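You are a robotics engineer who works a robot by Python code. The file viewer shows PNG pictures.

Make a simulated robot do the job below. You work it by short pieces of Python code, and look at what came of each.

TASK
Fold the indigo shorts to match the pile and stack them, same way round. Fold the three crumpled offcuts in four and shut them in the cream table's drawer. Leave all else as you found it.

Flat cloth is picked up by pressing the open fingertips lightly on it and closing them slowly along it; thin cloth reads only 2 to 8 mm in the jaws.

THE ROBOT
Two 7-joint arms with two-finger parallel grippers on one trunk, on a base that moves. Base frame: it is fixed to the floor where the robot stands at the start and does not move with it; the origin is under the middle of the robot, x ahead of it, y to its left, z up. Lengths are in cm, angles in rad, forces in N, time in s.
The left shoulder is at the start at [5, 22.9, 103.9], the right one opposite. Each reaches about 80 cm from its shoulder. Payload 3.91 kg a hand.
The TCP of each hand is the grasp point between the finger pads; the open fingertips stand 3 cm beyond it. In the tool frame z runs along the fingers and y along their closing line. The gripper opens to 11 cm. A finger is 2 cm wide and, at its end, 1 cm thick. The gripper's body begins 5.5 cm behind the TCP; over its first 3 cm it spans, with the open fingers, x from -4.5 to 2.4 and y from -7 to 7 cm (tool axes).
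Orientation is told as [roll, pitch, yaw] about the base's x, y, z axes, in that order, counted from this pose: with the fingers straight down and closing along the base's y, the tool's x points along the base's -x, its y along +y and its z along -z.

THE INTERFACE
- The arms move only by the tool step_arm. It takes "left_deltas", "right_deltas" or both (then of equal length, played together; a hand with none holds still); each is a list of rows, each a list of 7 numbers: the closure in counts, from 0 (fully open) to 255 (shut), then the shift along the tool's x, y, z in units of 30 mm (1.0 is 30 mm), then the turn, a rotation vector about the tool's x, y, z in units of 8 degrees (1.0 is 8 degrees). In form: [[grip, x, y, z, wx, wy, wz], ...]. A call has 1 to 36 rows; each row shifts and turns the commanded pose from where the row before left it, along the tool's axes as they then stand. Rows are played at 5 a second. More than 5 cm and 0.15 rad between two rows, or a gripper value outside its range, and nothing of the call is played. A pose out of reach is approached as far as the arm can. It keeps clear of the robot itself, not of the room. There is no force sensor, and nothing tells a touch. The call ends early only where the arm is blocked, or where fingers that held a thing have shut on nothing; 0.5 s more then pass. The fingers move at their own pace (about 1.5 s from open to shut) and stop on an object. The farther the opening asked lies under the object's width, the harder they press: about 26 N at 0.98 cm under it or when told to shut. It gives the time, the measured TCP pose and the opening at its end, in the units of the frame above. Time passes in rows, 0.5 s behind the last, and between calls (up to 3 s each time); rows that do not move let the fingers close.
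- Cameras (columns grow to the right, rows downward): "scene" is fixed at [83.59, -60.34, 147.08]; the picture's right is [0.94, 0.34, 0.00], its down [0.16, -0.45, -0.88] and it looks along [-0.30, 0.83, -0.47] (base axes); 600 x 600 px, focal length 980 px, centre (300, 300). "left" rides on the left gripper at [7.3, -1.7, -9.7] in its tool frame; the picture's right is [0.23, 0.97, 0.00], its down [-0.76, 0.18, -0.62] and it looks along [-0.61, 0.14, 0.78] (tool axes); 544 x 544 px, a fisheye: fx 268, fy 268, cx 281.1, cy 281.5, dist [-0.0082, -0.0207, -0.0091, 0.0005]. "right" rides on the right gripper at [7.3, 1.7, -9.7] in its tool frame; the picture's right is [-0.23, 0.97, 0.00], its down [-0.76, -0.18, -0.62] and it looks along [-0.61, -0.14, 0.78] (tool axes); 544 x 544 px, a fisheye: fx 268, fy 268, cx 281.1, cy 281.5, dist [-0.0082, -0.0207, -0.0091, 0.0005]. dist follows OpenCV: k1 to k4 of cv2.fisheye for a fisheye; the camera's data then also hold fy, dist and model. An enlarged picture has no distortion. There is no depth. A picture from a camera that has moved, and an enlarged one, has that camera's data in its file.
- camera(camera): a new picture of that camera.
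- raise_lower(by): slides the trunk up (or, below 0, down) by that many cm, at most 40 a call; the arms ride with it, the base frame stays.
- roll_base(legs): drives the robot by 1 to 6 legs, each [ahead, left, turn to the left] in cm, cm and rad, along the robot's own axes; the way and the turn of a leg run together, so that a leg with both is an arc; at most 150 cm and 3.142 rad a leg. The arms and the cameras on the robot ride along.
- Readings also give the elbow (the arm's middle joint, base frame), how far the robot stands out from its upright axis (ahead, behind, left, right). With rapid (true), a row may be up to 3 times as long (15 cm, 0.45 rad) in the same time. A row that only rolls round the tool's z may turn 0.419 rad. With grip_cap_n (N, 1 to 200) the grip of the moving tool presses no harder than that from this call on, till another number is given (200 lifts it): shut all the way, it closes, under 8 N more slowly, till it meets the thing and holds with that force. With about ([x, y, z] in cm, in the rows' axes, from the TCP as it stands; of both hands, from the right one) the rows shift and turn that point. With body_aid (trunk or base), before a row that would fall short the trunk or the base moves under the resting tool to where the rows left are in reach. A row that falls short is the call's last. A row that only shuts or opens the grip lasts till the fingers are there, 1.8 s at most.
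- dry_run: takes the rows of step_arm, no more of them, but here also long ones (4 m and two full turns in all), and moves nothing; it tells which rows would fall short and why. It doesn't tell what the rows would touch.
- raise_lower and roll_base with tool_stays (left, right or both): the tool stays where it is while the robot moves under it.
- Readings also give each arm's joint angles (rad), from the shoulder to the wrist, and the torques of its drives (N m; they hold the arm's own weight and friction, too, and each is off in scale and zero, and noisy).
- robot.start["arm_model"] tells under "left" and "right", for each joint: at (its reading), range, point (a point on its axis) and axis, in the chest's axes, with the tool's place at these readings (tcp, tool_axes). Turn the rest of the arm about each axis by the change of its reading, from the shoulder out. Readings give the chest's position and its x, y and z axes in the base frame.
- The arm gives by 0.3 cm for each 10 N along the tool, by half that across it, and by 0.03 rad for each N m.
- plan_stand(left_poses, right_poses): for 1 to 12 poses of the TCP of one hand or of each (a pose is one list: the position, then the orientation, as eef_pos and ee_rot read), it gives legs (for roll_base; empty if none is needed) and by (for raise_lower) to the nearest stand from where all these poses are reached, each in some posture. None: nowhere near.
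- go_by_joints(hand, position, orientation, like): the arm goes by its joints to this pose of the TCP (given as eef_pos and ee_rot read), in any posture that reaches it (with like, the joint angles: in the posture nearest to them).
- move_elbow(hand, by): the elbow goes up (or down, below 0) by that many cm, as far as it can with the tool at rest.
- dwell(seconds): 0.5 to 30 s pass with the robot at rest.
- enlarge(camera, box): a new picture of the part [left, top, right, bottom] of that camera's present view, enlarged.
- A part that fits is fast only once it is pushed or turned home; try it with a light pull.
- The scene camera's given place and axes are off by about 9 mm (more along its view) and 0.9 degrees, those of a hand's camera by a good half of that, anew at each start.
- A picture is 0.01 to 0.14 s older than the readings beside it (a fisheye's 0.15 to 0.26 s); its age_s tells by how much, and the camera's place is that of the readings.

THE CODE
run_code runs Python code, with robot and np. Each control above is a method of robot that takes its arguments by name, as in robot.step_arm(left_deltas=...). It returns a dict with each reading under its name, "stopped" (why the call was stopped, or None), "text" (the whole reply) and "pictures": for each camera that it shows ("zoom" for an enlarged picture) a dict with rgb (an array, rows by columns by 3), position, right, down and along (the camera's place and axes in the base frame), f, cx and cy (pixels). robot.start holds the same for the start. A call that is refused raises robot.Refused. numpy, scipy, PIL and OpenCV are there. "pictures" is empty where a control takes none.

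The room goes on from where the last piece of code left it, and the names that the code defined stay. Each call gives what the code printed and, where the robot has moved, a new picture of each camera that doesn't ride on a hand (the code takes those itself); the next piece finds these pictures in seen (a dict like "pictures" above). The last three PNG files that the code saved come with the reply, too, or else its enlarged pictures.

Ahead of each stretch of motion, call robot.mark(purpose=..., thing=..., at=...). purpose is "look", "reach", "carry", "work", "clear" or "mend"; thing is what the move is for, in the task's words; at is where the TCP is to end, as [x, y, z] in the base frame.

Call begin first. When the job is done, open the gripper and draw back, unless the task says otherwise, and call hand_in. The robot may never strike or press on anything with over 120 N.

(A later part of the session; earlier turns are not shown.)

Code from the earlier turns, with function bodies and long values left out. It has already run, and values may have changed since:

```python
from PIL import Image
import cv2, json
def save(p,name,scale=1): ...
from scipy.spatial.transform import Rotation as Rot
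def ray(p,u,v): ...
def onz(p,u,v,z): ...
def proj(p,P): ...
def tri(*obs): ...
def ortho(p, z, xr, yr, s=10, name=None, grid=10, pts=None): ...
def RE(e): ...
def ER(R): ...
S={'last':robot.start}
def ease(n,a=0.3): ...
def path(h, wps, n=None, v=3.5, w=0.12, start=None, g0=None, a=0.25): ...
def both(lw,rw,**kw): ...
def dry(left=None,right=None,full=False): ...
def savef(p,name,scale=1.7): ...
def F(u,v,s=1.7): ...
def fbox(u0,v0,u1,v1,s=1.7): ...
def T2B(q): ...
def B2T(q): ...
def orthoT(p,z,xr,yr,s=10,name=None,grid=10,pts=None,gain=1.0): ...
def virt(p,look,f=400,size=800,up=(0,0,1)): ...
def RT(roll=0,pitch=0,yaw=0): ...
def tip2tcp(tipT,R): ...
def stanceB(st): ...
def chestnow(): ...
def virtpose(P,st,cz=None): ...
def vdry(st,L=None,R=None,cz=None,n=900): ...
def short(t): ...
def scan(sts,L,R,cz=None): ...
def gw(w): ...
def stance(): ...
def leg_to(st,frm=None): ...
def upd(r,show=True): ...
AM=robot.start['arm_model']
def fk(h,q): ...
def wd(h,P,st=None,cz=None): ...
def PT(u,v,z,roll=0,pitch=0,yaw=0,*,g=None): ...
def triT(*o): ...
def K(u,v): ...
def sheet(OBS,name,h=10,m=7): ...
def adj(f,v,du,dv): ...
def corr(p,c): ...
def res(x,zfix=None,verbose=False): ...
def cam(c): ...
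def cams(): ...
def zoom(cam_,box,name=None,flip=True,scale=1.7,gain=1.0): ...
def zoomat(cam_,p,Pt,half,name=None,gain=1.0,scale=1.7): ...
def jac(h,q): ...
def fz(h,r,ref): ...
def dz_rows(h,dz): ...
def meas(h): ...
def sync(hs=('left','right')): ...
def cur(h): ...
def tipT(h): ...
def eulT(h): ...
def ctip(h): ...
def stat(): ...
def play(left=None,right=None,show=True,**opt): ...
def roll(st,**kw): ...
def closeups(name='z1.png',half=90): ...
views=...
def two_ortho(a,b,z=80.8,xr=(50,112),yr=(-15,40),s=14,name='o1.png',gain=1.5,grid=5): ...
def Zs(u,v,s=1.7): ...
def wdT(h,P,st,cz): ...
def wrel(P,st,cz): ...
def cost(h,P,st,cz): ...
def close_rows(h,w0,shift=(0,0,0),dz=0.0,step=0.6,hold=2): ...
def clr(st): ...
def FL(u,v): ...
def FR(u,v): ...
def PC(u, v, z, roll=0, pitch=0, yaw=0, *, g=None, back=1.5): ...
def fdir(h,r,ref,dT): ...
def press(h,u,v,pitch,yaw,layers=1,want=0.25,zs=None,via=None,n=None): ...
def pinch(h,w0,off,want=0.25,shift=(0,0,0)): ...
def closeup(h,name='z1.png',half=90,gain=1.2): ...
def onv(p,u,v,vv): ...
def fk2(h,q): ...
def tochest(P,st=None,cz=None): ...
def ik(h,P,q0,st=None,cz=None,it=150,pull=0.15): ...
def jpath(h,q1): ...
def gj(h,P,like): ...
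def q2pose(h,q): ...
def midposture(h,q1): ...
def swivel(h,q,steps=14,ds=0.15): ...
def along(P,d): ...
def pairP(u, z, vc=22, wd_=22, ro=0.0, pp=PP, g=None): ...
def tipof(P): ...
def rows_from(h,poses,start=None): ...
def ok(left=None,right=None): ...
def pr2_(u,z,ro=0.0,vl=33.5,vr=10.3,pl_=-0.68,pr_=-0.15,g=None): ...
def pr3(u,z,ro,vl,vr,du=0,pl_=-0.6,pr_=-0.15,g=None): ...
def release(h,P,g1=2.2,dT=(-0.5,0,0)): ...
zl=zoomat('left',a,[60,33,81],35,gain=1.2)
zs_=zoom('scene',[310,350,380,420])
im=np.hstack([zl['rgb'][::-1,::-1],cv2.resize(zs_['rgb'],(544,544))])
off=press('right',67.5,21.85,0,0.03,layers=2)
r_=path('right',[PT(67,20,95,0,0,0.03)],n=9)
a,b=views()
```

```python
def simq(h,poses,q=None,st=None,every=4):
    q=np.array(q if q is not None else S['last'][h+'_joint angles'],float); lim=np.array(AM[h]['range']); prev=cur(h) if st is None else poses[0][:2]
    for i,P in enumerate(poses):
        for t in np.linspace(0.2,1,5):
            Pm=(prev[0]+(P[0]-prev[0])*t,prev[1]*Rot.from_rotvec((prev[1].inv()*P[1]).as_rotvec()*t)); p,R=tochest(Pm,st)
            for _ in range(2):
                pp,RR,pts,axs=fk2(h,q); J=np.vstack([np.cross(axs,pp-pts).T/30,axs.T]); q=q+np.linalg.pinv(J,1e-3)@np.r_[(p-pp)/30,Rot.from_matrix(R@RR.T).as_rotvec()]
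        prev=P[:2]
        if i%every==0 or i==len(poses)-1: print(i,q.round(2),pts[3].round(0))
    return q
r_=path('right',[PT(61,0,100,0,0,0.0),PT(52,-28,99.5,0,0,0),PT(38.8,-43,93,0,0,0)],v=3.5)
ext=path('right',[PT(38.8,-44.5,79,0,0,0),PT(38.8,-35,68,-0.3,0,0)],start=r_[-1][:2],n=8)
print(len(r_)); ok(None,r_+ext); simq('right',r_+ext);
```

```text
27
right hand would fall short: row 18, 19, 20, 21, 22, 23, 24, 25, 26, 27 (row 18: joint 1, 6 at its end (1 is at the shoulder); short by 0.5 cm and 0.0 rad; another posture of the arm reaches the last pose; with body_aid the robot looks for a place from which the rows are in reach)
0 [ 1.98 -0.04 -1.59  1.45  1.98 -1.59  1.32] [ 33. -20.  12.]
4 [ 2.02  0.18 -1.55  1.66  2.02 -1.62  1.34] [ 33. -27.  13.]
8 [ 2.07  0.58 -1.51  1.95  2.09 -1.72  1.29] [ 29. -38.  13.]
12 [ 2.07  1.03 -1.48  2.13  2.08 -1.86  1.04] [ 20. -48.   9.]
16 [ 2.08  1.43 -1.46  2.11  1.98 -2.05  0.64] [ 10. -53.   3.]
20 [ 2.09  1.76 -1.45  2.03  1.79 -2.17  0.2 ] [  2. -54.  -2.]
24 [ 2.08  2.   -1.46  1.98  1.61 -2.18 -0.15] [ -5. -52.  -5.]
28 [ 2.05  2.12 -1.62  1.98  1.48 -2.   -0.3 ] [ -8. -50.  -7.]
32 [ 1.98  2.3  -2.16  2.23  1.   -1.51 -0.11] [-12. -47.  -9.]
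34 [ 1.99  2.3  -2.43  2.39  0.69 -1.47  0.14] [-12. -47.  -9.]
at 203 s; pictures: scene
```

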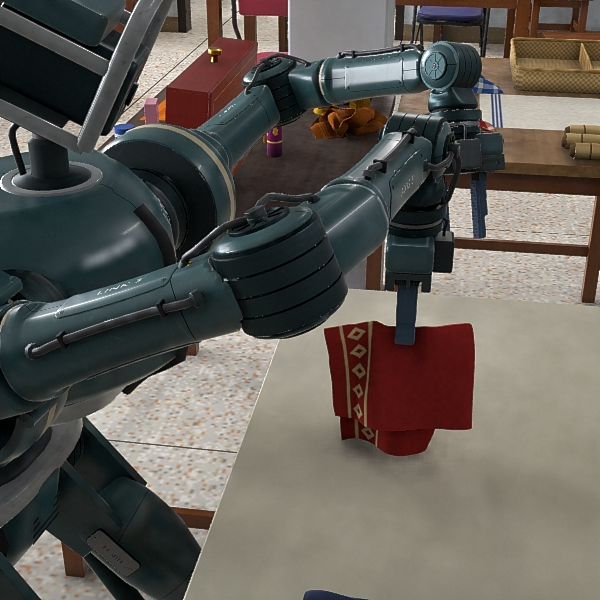

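```python
for P in(PT(38.8,-43,93,0,0,0),PT(38.8,-44.5,79,0,0,0),PT(38.8,-35,68,-0.3,0,0),PT(38.8,-21,79),PT(38.8,-30,68,0.3)):
    print(ik('right',P,[2.3,0.8,-1.4,1.9,2,-1.6,0]))
q0=np.array(S['last']['right_joint angles']); 
def swiv(h,q,dz):
    q=np.array(q,float); p,R,pts0,_=fk2(h,q)
    for i in range(200):
        pp,RR,pts,axs=fk2(h,q); 
        if (pts[3][2]-pts0[3][2]-dz)*np.sign(dz)>=0: break
        J=np.vstack([np.cross(axs,pp-pts).T/30,axs.T]); n=np.linalg.svd(J)[2][-1]
        n*=np.sign((fk2(h,q+1e-3*n)[2][3][2]-pts[3][2])*dz); q=q+0.03*n+np.linalg.pinv(J)@np.r_[(p-pp)/30,Rot.from_matrix(R@RR.T).as_rotvec()]
    return q
for dz in(8,13):
    q1=swiv('right',q0,dz); print('dz',dz); simq('right',r_+ext,q1,every=6)
print('turned stance')
for st in((28,13,-0.5),(28,12,-0.8)):
    for P in(PT(38.8,-43,93,0,0,0),PT(38.8,-35,68,-0.3,0,0),PT(38.8,-21,79)): print(st,ik('right',P,[1.8,0.8,-1.4,1.9,2,-1.6,0],st))
```

```text
(array([ 1.02,  2.27, -0.99,  1.97,  1.94, -1.56, -0.34]), 0.0, 0.29, array([-10., -48.,  11.]))
(array([ 1.02,  2.16, -1.41,  1.97,  1.74, -1.18, -0.33]), 0.0, 0.4, array([ -8., -50.,   8.]))
(array([ 0.42,  1.94, -1.38,  2.39,  0.73, -0.9 ,  0.82]), 0.0, 0.13, array([  2., -52.,   9.]))
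(array([ 0.95,  2.23, -1.31,  2.51,  1.47, -1.14,  0.49]), 18.41, 0.0, array([ -9., -49.,  11.]))
(array([ 0.68,  1.98, -1.55,  2.15,  1.84, -0.73, -0.23]), 0.0, 0.37, array([ -2., -52.,   8.]))
dz 8
0 [ 2.33 -0.12 -1.98  1.45  2.42 -1.29  1.1 ] [ 28. -18.  20.]
6 [ 2.48  0.28 -2.01  1.81  2.41 -1.32  1.07] [ 24. -30.  23.]
12 [ 2.68  0.94 -2.2   2.13  2.24 -1.57  0.84] [ 15. -47.  17.]
18 [ 2.91  1.59 -2.26  2.06  1.89 -2.14  0.43] [  6. -54.   1.]
24 [ 2.87  2.04 -1.94  1.98  1.36 -2.53 -0.19] [  2. -51. -12.]
30 [ 2.65  2.38 -2.04  1.98  0.99 -2.16 -0.53] [ -4. -46. -19.]
34 [ 2.44  2.75 -2.44  2.39  0.44 -1.79 -0.35] [-12. -36. -22.]
dz 13
0 [ 2.7  -0.39 -2.43  1.45  3.12 -1.12  0.63] [ 18. -10.  25.]
6 [ 2.9  -0.08 -2.52  1.81  3.05 -1.09  0.51] [ 14. -19.  30.]
12 [ 3.15  0.34 -2.93  2.13  2.78 -1.13  0.25] [  7. -33.  29.]
18 [ 3.45  0.61 -3.5   2.06  2.45 -1.28 -0.13] [ -1. -41.  24.]
24 [ 3.72  0.66 -4.03  1.98  2.23 -1.25 -0.48] [ -7. -43.  20.]
30 [ 3.66  0.91 -4.36  1.98  1.96 -0.86 -0.42] [ -3. -48.  16.]
34 [ 3.5   1.19 -4.47  2.39  0.73 -0.89  0.84] [  2. -52.   9.]
turned stance
(28, 13, -0.5) (array([ 1.78,  1.48, -1.42,  1.87,  1.7 , -1.9 , -0.08]), 0.0, 0.1, array([ 10., -54.,   1.]))
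(28, 13, -0.5) (array([ 0.81,  1.38, -1.33,  2.26,  0.85, -1.41,  0.49]), 0.0, 0.25, array([ 11., -53.,  -5.]))
(28, 13, -0.5) (array([ 1.36,  1.33, -1.48,  2.51,  1.44, -1.55,  0.75]), 3.55, 0.0, array([ 14., -52.,  -2.]))
(28, 12, -0.8) (array([ 1.94,  0.98, -1.71,  1.66,  1.79, -1.72, -0.12]), 0.0, 0.29, array([ 23., -48.,   6.]))
(28, 12, -0.8) (array([ 1.15,  0.93, -1.59,  2.06,  0.9 , -1.49,  0.4 ]), 0.0, 0.46, array([ 23., -47.,  -8.]))
(28, 12, -0.8) (array([ 1.59,  0.85, -1.7 ,  2.34,  1.5 , -1.48,  0.7 ]), 0.0, 0.17, array([ 27., -45.,   0.]))
at 203 s; pictures: none, as the robot has not moved
```

```python
STD=(27.8,13,-0.9)
Pv=virtpose(PT(38.8,-42,101,0,0,0,g=255),STD)
r_=path('right',[Pv],v=3)
r_=path('right',[PT(69,6,100.5,0,0,0.4),Pv],v=3)
if ok(None,r_):
    robot.mark(purpose='carry',thing='the red offcut, into the drawer',at=list(T2B([38.8,-35,70.5])))
    play(None,r_,show=False); roll(STD); a,b=views()
```

```text
every row is in reach
t 210.0 stopped None stance [27.784 12.972 -0.9  ] cz 103.69
  left tip [80.5   3.26 96.9 ] off [0. 0. 0.] rpy [-0.   -0.4  -1.96] w 3.66 elb [ 75.  39. 109.] q [-0.48  1.74  0.82  1.87  2.05 -1.5  -0.6 ]
  right tip [ 38.73 -41.96 100.99] off [0. 0. 0.] rpy [-0.  0. -0.] w 0.41 elb [ 11. -35. 113.] q [ 1.99  0.75 -1.59  1.42  1.84 -1.88 -0.19]
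at 211 s; pictures: scene, v.png
```

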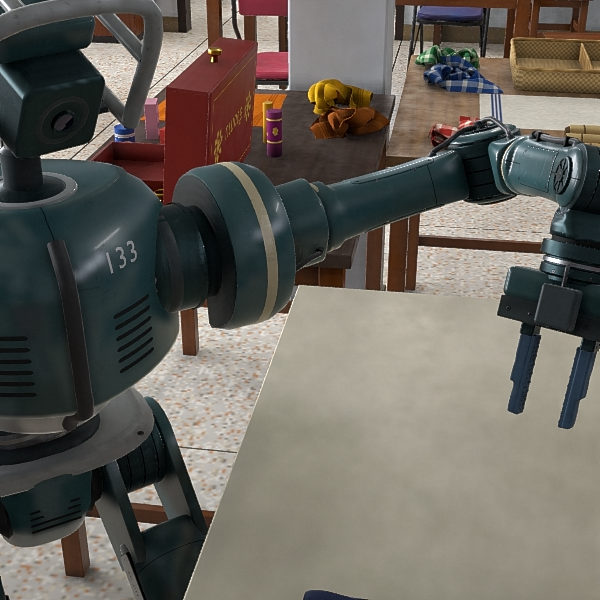

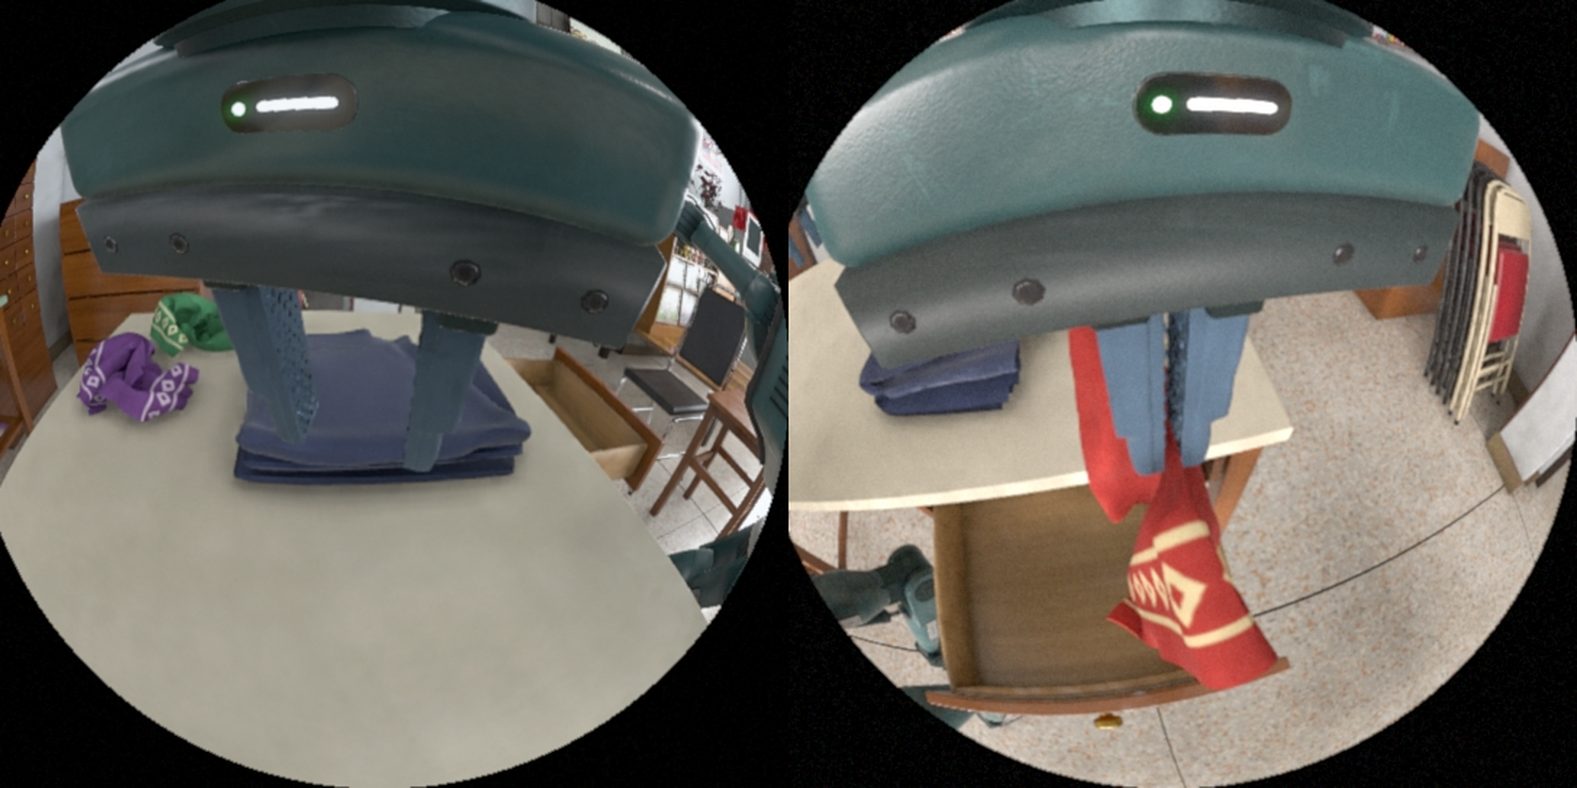

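```python
import inspect
stat()
a,b=views()
```

```text
t 210.0 stopped None stance [27.784 12.972 -0.9  ] cz 103.69
  left tip [80.5   3.26 96.9 ] off [0. 0. 0.] rpy [-0.   -0.4  -1.96] w 3.66 elb [ 75.  39. 109.] q [-0.48  1.74  0.82  1.87  2.05 -1.5  -0.6 ]
  right tip [ 38.73 -41.96 100.99] off [0. 0. 0.] rpy [-0.  0. -0.] w 0.41 elb [ 11. -35. 113.] q [ 1.99  0.75 -1.59  1.42  1.84 -1.88 -0.19]
at 212 s; pictures: v.png
```

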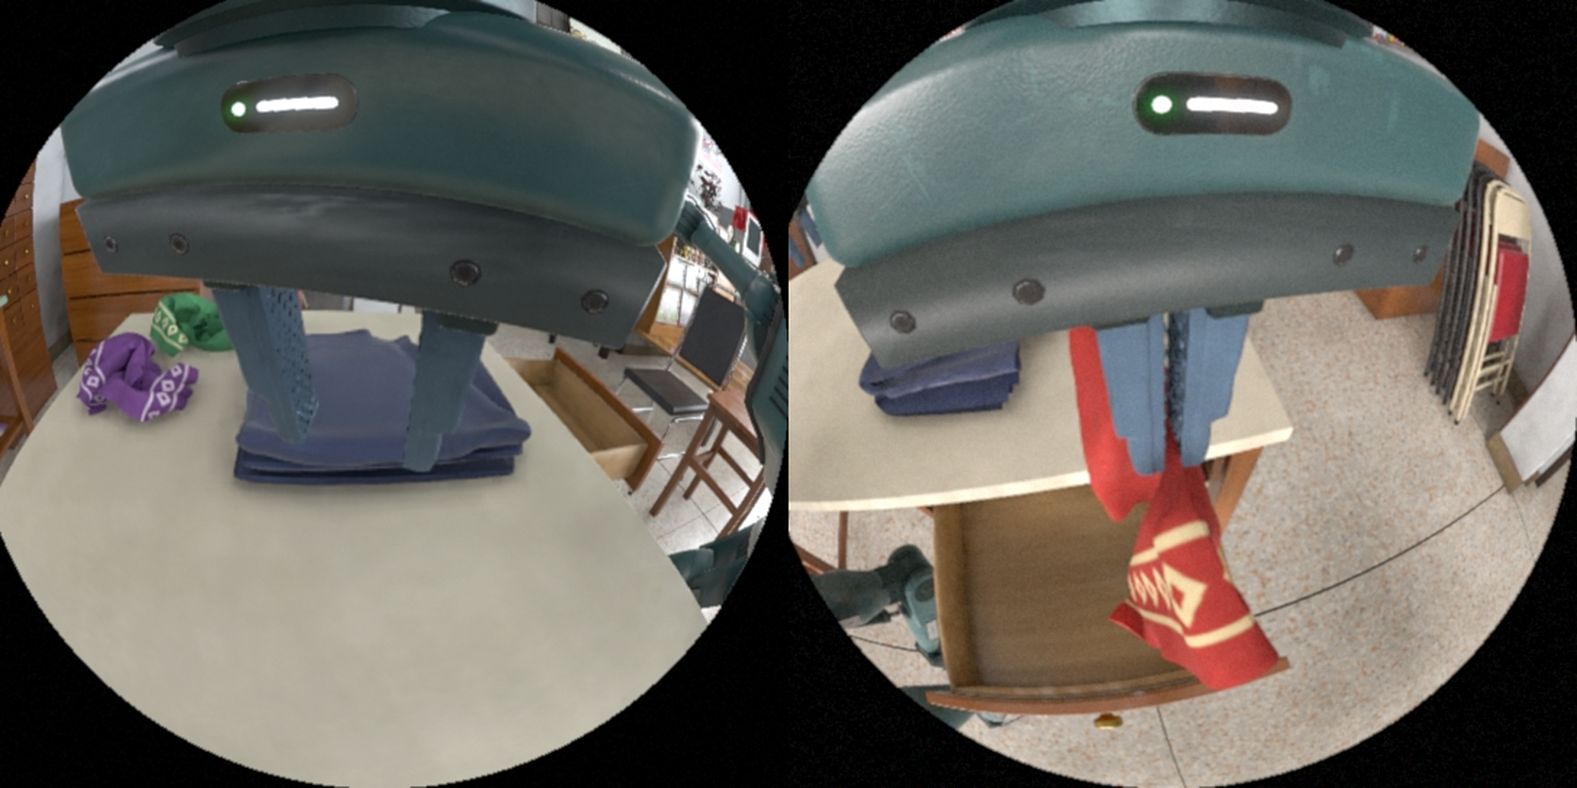

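```python
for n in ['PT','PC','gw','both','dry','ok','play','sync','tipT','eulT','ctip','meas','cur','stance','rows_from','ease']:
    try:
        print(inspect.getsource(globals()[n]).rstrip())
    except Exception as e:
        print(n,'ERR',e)
sc=cam('scene'); Image.fromarray(sc['rgb']).resize((1020,1020),Image.LANCZOS).save('s.png')
z=zoom('right',[190,30,470,310],'z1.png',gain=1.4)
```

```text
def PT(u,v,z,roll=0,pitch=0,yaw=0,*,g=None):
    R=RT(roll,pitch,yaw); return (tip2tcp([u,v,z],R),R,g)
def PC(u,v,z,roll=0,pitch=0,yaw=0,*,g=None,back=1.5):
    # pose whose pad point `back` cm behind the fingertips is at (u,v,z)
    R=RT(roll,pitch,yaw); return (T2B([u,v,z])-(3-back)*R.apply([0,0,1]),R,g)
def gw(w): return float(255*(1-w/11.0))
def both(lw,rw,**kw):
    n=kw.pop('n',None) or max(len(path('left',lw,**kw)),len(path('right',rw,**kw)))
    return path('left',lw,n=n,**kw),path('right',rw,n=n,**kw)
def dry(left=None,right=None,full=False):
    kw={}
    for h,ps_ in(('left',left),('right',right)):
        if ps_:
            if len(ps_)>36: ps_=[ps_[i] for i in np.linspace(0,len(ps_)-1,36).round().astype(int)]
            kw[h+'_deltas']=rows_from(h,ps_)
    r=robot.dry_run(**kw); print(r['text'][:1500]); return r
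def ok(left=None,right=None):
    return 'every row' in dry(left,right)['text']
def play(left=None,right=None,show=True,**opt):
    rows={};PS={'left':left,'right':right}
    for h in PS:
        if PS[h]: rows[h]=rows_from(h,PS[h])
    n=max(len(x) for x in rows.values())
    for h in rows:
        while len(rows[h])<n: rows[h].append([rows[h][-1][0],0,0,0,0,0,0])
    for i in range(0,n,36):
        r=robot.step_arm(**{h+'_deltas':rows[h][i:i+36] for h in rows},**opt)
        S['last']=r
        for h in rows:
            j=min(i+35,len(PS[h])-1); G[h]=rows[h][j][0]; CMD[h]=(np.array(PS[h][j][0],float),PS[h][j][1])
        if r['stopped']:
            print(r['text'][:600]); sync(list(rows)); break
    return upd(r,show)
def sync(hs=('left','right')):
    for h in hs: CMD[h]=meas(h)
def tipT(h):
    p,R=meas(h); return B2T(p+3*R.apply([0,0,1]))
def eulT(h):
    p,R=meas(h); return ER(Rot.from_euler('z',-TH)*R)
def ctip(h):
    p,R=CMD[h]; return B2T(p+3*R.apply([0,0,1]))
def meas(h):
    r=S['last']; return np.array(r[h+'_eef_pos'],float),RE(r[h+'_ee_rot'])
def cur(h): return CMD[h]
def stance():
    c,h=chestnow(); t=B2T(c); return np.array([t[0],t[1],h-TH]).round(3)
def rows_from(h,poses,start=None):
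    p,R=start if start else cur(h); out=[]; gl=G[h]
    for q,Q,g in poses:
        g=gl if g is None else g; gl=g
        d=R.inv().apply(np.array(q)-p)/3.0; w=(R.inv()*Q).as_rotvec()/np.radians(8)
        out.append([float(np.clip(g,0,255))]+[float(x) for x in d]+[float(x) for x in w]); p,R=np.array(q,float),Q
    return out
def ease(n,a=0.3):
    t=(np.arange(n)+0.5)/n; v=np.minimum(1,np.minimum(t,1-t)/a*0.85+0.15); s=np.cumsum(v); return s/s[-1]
at 212 s; pictures: s.png, z1.png
```

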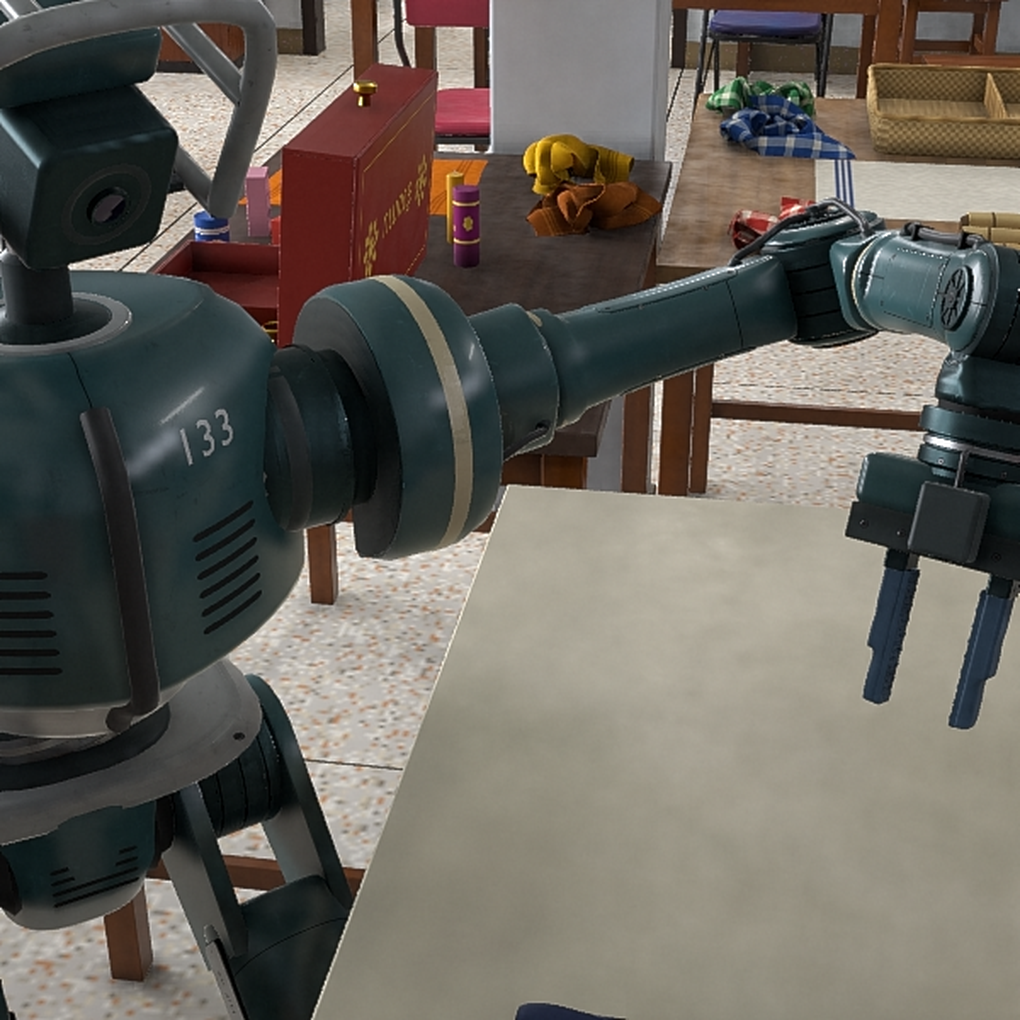

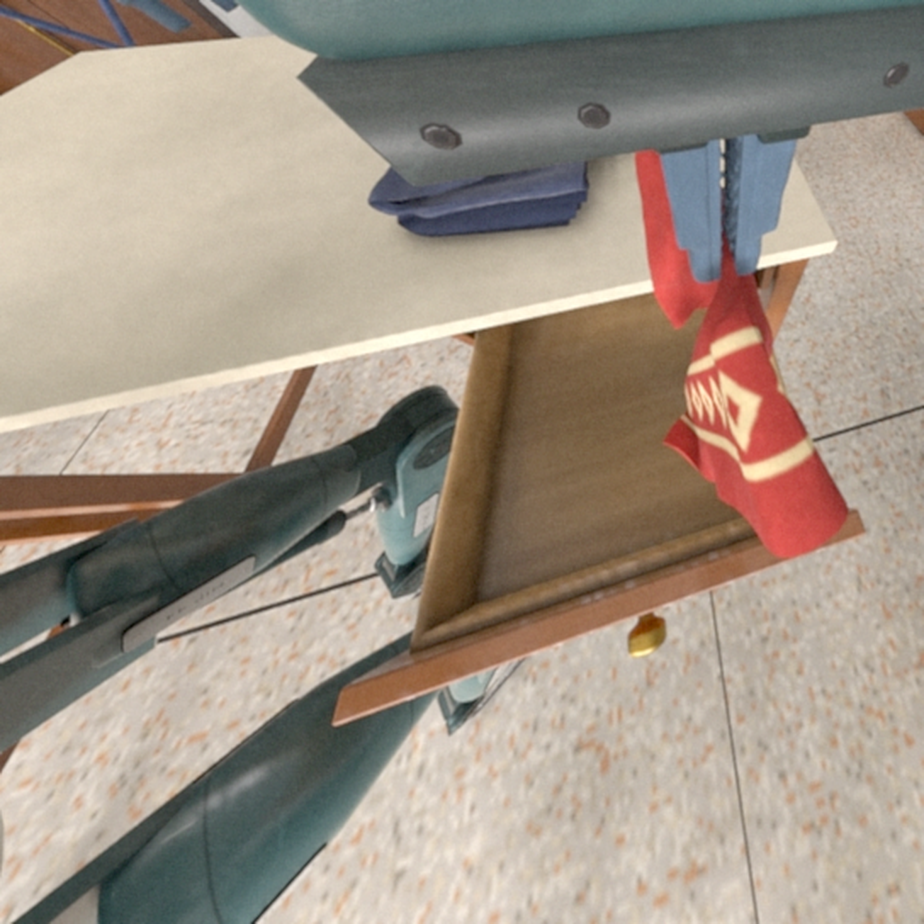

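```python
zr=z
zl=zoomat('left',a,[36,-32,68],70,'z2.png',gain=1.4)
for zz in (64,66,68):
    print(zz,B2T(onz(zr,*F(476,603),zz)).round(1))
for zz in (70,72,74,76):
    print('top',zz,B2T(onz(zr,*F(425,637),zz)).round(1),B2T(onz(zr,*F(412,650),zz)).round(1))
print(B2T(zr['position']),B2T(zl['position']))
```

```text
64 [ 27.6 -15.8  64. ]
66 [ 27.8 -16.8  66. ]
68 [ 28.  -17.8  68. ]
top 70 [ 27.2 -15.2  70. ] [ 26.7 -14.4  70. ]
top 72 [ 27.4 -16.4  72. ] [ 27.  -15.6  72. ]
top 74 [ 27.6 -17.5  74. ] [ 27.2 -16.8  74. ]
top 76 [ 27.9 -18.7  76. ] [ 27.5 -18.   76. ]
[ 32.05489966 -40.37044305 113.3051636 ] [ 82.55392164  14.4581296  105.60762246]
at 212 s; pictures: z2.png
```

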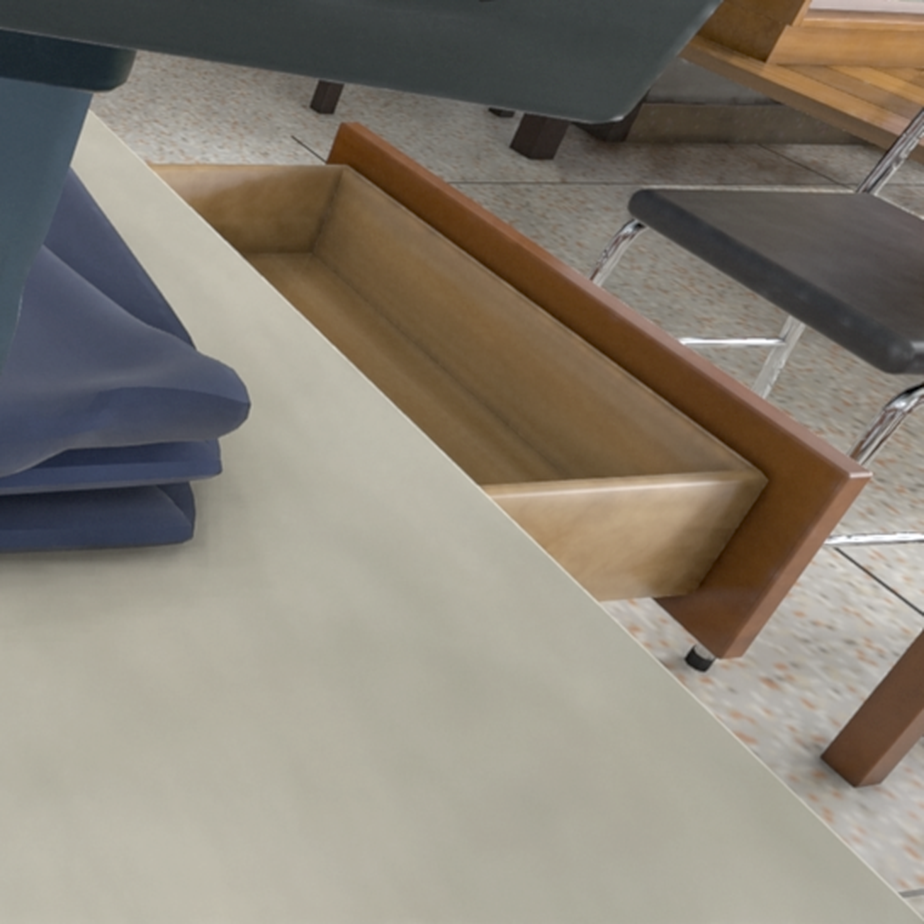

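```python
print('box top corner',triT((zl,*F(768,477)),(zr,*F(412,650))))
print('front top corner',triT((zl,*F(868,473)),(zr,*F(335,724))))
def onu(p,u,v,uu):
    d=B2T(ray(p,u,v)); o=B2T(p['position']); return (o+d*(uu-o[0])/d[0]).round(1)
for uu in (27,27.8,28.5):
    print(uu,'floor far',onu(zl,*F(313,252),uu),'top far',onu(zl,*F(343,168),uu),'floor near',onu(zl,*F(572,475),uu), 'box bottom',onu(zl,*F(700,593),uu-1))
```

```text
box top corner (array([ 27.46, -17.59,  75.08]), [0.16, 0.16])
front top corner (array([ 25.8 , -15.35,  77.16]), [0.26, 0.26])
27 floor far [ 27.  -49.9  67.8] top far [ 27.  -50.   74.4] floor near [ 27.  -25.9  68.1] box bottom [ 26.  -18.3  67.1]
27.8 floor far [ 27.8 -48.9  68.4] top far [ 27.8 -49.1  74.8] floor near [ 27.8 -25.3  68.6] box bottom [ 26.8 -17.8  67.7]
28.5 floor far [ 28.5 -48.1  68.9] top far [ 28.5 -48.3  75.2] floor near [ 28.5 -24.8  69.1] box bottom [ 27.5 -17.4  68.2]
at 212 s; pictures: none, as the robot has not moved
```

```python
ZD=68.6
robot.mark(purpose='carry',thing='red offcut into the drawer',at=[float(x) for x in PT(38.8,-35.5,ZD+2)[0]])
Pp=path('right',[PT(38.8,-44.0,90),PT(38.8,-44.5,ZD+13.0)],v=3.0)
if ok(right=Pp):
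    play(right=Pp)
    a,b=views()
    zr=zoomat('right',b,[38,-42,72],95,'z1.png',gain=1.4)
    zl=zoomat('left',a,[38,-42,76],55,'z2.png',gain=1.4)
```

```text
every row is in reach
t 214.5 stopped None stance [27.78  12.952 -0.9  ] cz 103.69
  left tip [80.49  3.21 96.92] off [-0.01 -0.05  0.02] rpy [-0.   -0.4  -1.96] w 3.66 elb [ 75.  39. 109.] q [-0.48  1.74  0.82  1.87  2.05 -1.5  -0.6 ]
  right tip [ 38.83 -44.49  81.58] off [ 0.03  0.01 -0.02] rpy [ 0.  0. -0.] w 0.41 elb [ 10. -36. 105.] q [ 1.65  0.83 -1.69  1.52  1.63 -1.51 -0.22]
at 215 s; pictures: scene, v.png, z1.png, z2.png
```

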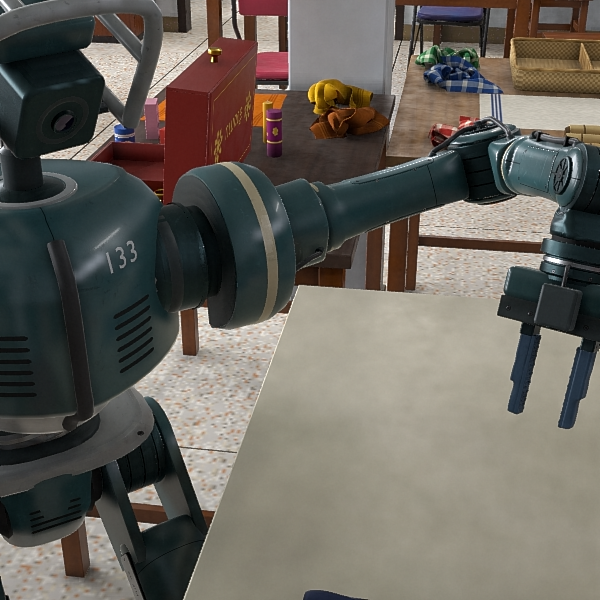

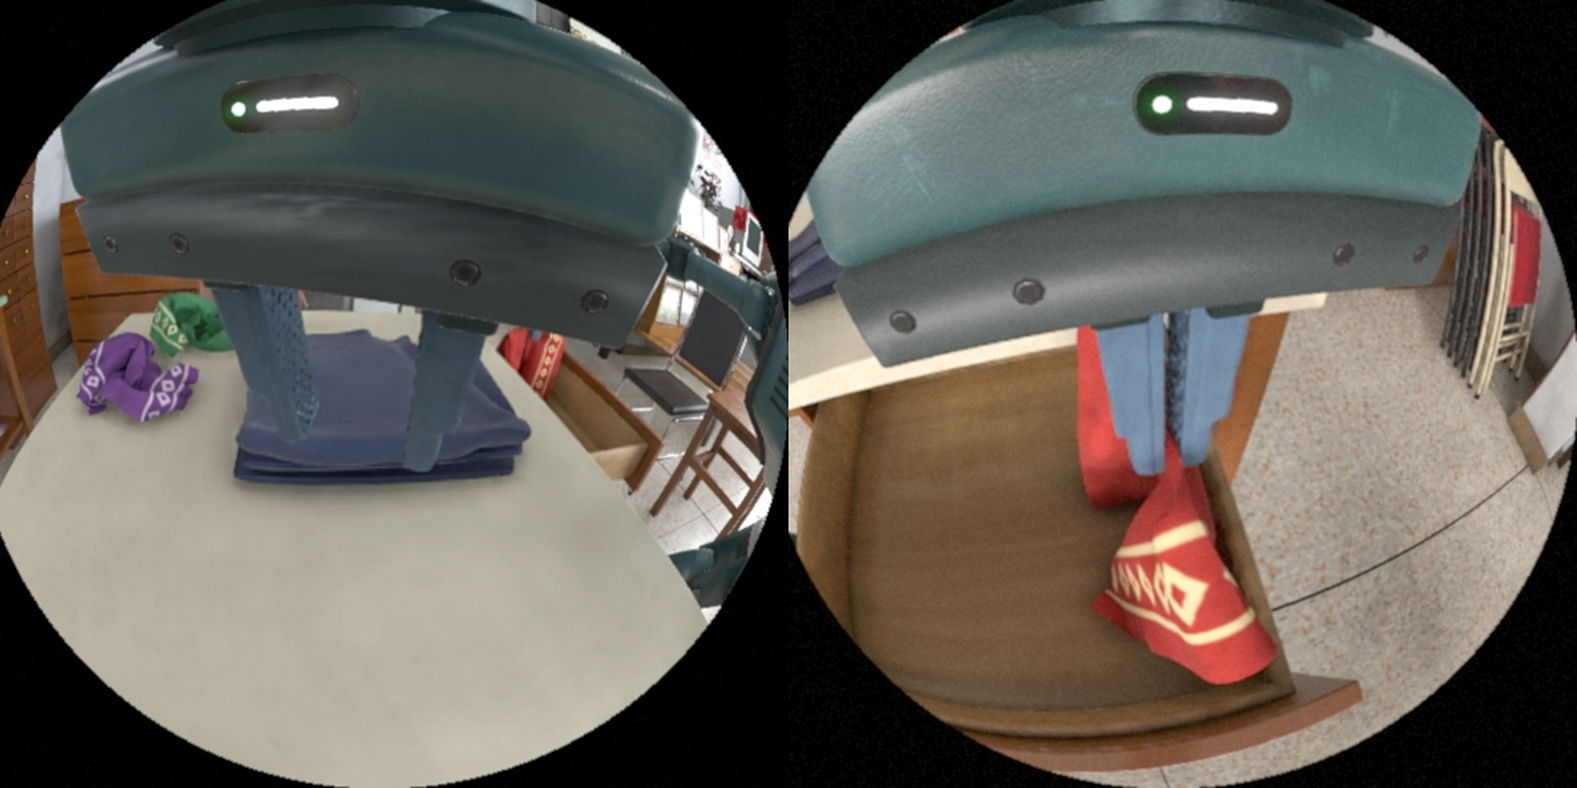

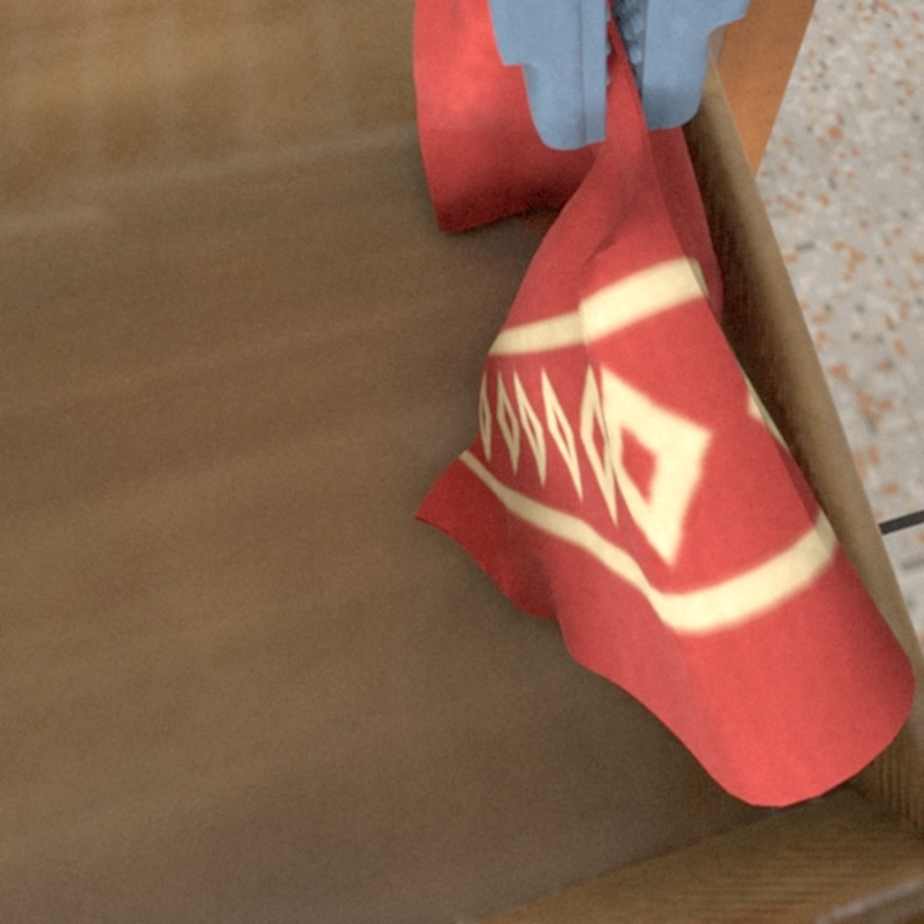

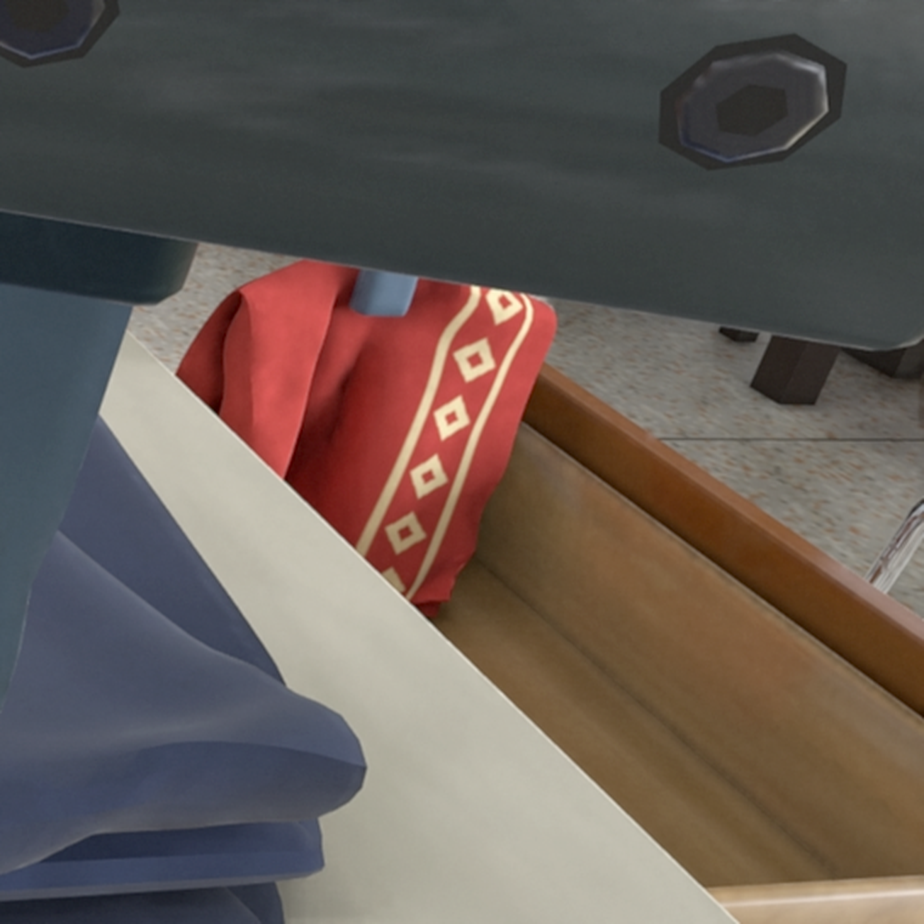

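```python
stat()
for px in [(442,232),(560,208),(416,517),(550,618)]:
    print(px,[B2T(onz(zr,*F(*px),zz)).round(1) for zz in (68.7,70,71.5)])
print('floor corner',B2T(onz(zr,*F(848,785),68.6)).round(1))
print('wall top',B2T(onz(zr,*F(705,75),75)).round(1),B2T(onz(zr,*F(830,500),75)).round(1))
```

```text
t 214.5 stopped None stance [27.78  12.952 -0.9  ] cz 103.69
  left tip [80.49  3.21 96.92] off [-0.01 -0.05  0.02] rpy [-0.   -0.4  -1.96] w 3.66 elb [ 75.  39. 109.] q [-0.48  1.74  0.82  1.87  2.05 -1.5  -0.6 ]
  right tip [ 38.83 -44.49  81.58] off [ 0.03  0.01 -0.02] rpy [ 0.  0. -0.] w 0.41 elb [ 10. -36. 105.] q [ 1.65  0.83 -1.69  1.52  1.63 -1.51 -0.22]
(442, 232) [array([ 41.9, -40.2,  68.7]), array([ 41.4, -40.3,  70. ]), array([ 40.8, -40.5,  71.5])]
(560, 208) [array([ 41.8, -43.7,  68.7]), array([ 41.3, -43.7,  70. ]), array([ 40.8, -43.6,  71.5])]
(416, 517) [array([ 35. , -38.8,  68.7]), array([ 34.9, -39. ,  70. ]), array([ 34.7, -39.3,  71.5])]
(550, 618) [array([ 32.3, -41.6,  68.7]), array([ 32.3, -41.7,  70. ]), array([ 32.3, -41.8,  71.5])]
floor corner [ 28.1 -47.3  68.6]
wall top [ 42.  -47.8  75. ] [ 32.8 -47.4  75. ]
at 215 s; pictures: none, as the robot has not moved
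```

```python
robot.mark(purpose='carry',thing='red offcut into the drawer',at=[float(x) for x in PT(38.8,-31,ZD+2)[0]])
Pp=path('right',[PT(38.8,-41.5,80.7),PT(38.8,-38.6,79.0)],v=1.5)
if ok(right=Pp):
    play(right=Pp)
    a,b=views()
    zr=zoomat('right',b,[38,-39,71],105,'z1.png',gain=1.4)
    zl=zoomat('left',a,[38,-40,76],55,'z2.png',gain=1.4)
```

```text
every row is in reach
t 216.9 stopped None stance [27.782 12.962 -0.9  ] cz 103.62
  left tip [80.5   3.22 96.93] off [-0.01 -0.04  0.03] rpy [-0.   -0.4  -1.96] w 3.66 elb [ 75.  39. 109.] q [-0.48  1.74  0.82  1.87  2.05 -1.5  -0.6 ]
  right tip [ 38.81 -38.56  79.04] off [0.01 0.04 0.04] rpy [ 0.  0. -0.] w 0.41 elb [  9. -36. 105.] q [ 1.63  0.86 -1.73  1.74  1.59 -1.45 -0.02]
at 217 s; pictures: scene, v.png, z1.png, z2.png
```

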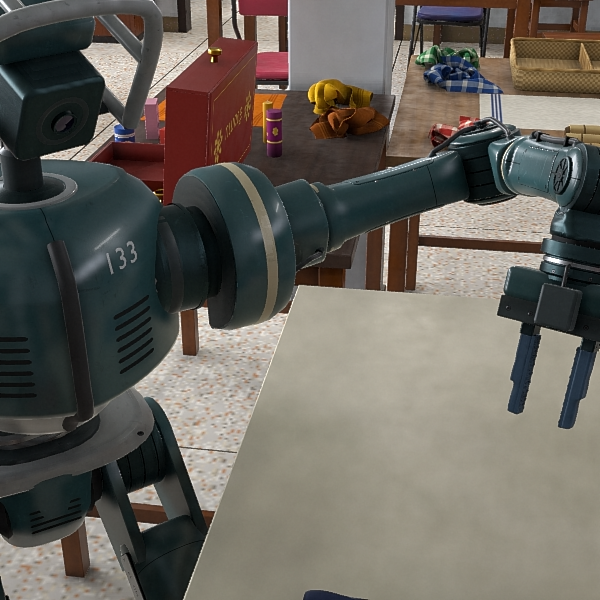

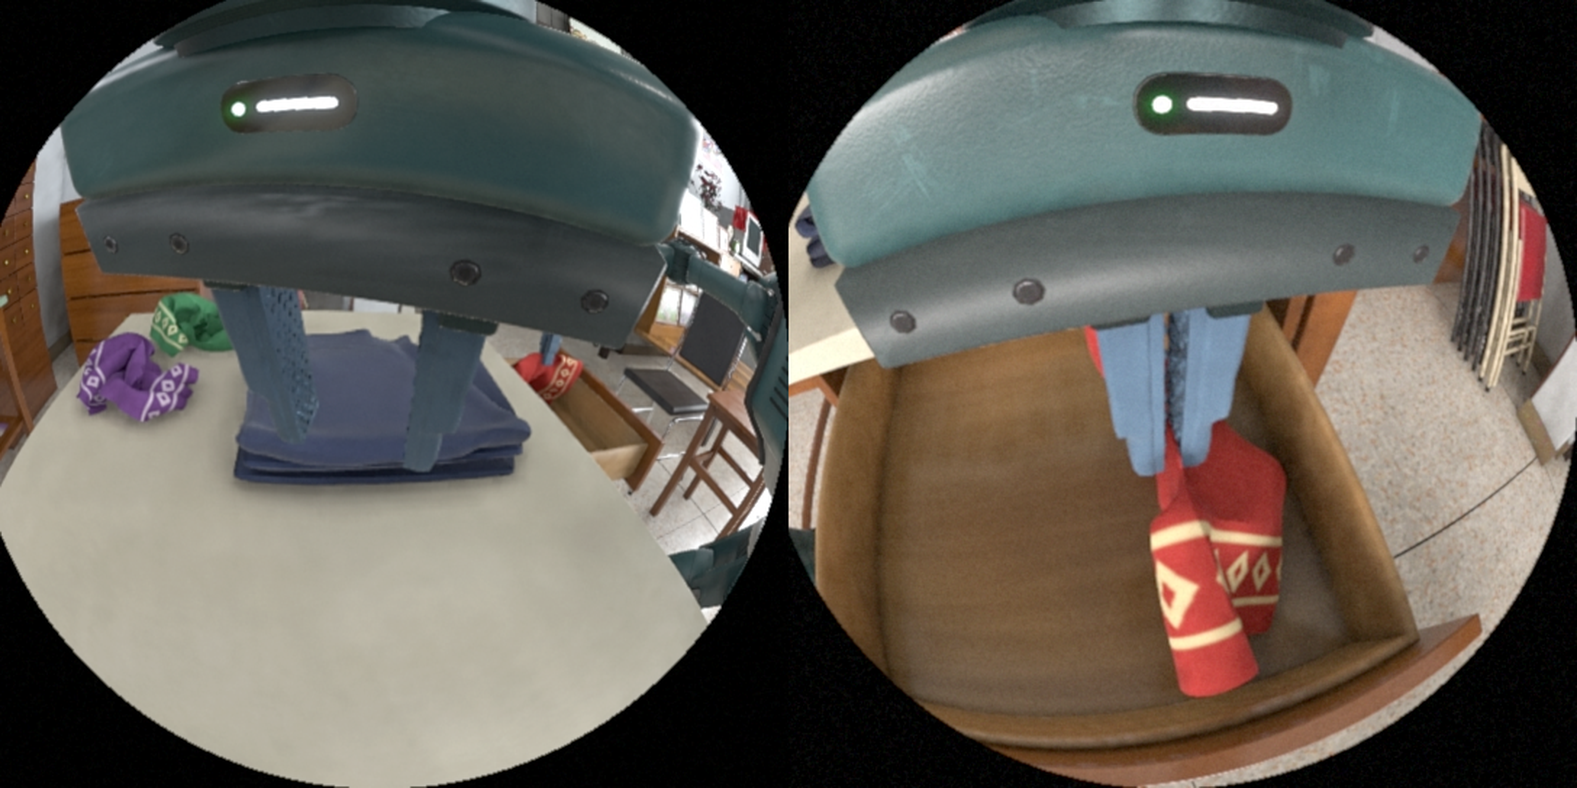

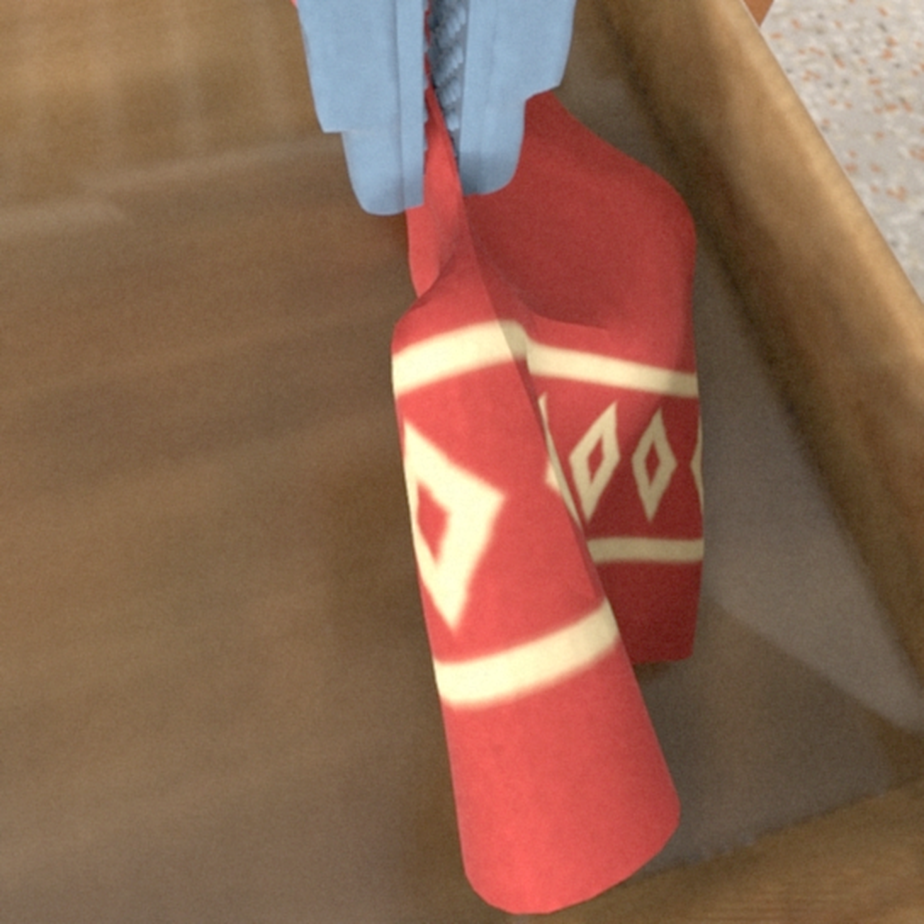

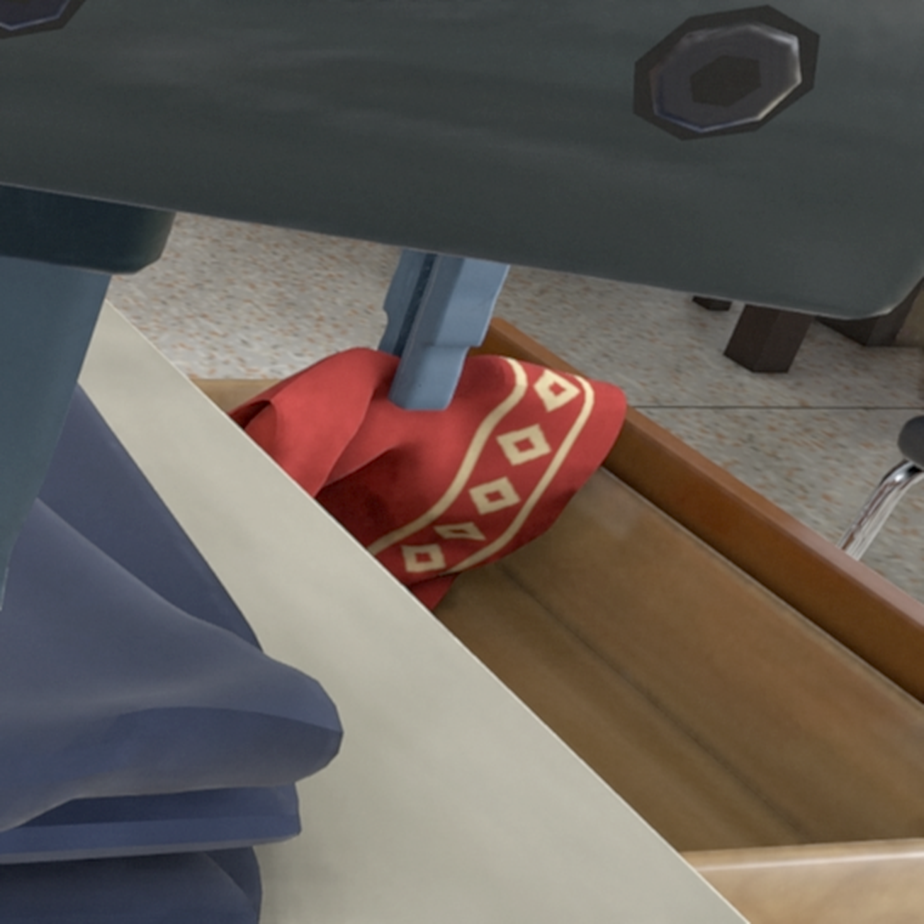

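```python
for px in [(693,657),(700,450),(695,225),(555,92)]:
    print(px,[B2T(onz(zr,*F(*px),zz)).round(1) for zz in (68.8,70,71.5)])
print('floor corner',B2T(onz(zr,*F(915,790),68.6)).round(1))
print('ridge end',triT((zr,*F(560,890)),(zl,*F(625,398))))
```

```text
(693, 657) [array([ 31. , -42.7,  68.8]), array([ 31. , -42.4,  70. ]), array([ 31.1, -42. ,  71.5])]
(700, 450) [array([ 34.6, -44.5,  68.8]), array([ 34.5, -44.1,  70. ]), array([ 34.3, -43.6,  71.5])]
(695, 225) [array([ 40.1, -46.9,  68.8]), array([ 39.6, -46.4,  70. ]), array([ 39.1, -45.7,  71.5])]
(555, 92) [array([ 45.3, -44.4,  68.8]), array([ 44.6, -44. ,  70. ]), array([ 43.7, -43.5,  71.5])]
floor corner [ 27.9 -46.2  68.6]
ridge end (array([ 30.35, -38.08,  79.62]), [0.25, 0.25])
at 217 s; pictures: none, as the robot has not moved
```

```python
Pp=path('right',[PT(38.8,-35.5,78.0,-0.08),PT(38.8,-32.8,75.8,-0.2)],v=1.5)
if ok(right=Pp):
    play(right=Pp)
    a,b=views()
    zr=zoomat('right',b,[38,-38,70],115,'z1.png',gain=1.4)
    zl=zoomat('left',a,[36,-36,73],55,'z2.png',gain=1.4)
```

```text
every row is in reach
t 219.0 stopped None stance [27.776 12.984 -0.9  ] cz 103.41
  left tip [80.5   3.23 96.94] off [-0.01 -0.03  0.04] rpy [-0.   -0.4  -1.96] w 3.66 elb [ 75.  39. 109.] q [-0.48  1.74  0.82  1.87  2.05 -1.51 -0.6 ]
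  right tip [ 38.79 -32.73  75.85] off [-0.01  0.07  0.05] rpy [-0.2  0.   0. ] w 0.41 elb [ 11. -36. 104.] q [ 1.62  0.81 -1.83  2.04  1.31 -1.42  0.37]
at 219 s; pictures: scene, v.png, z1.png, z2.png
```

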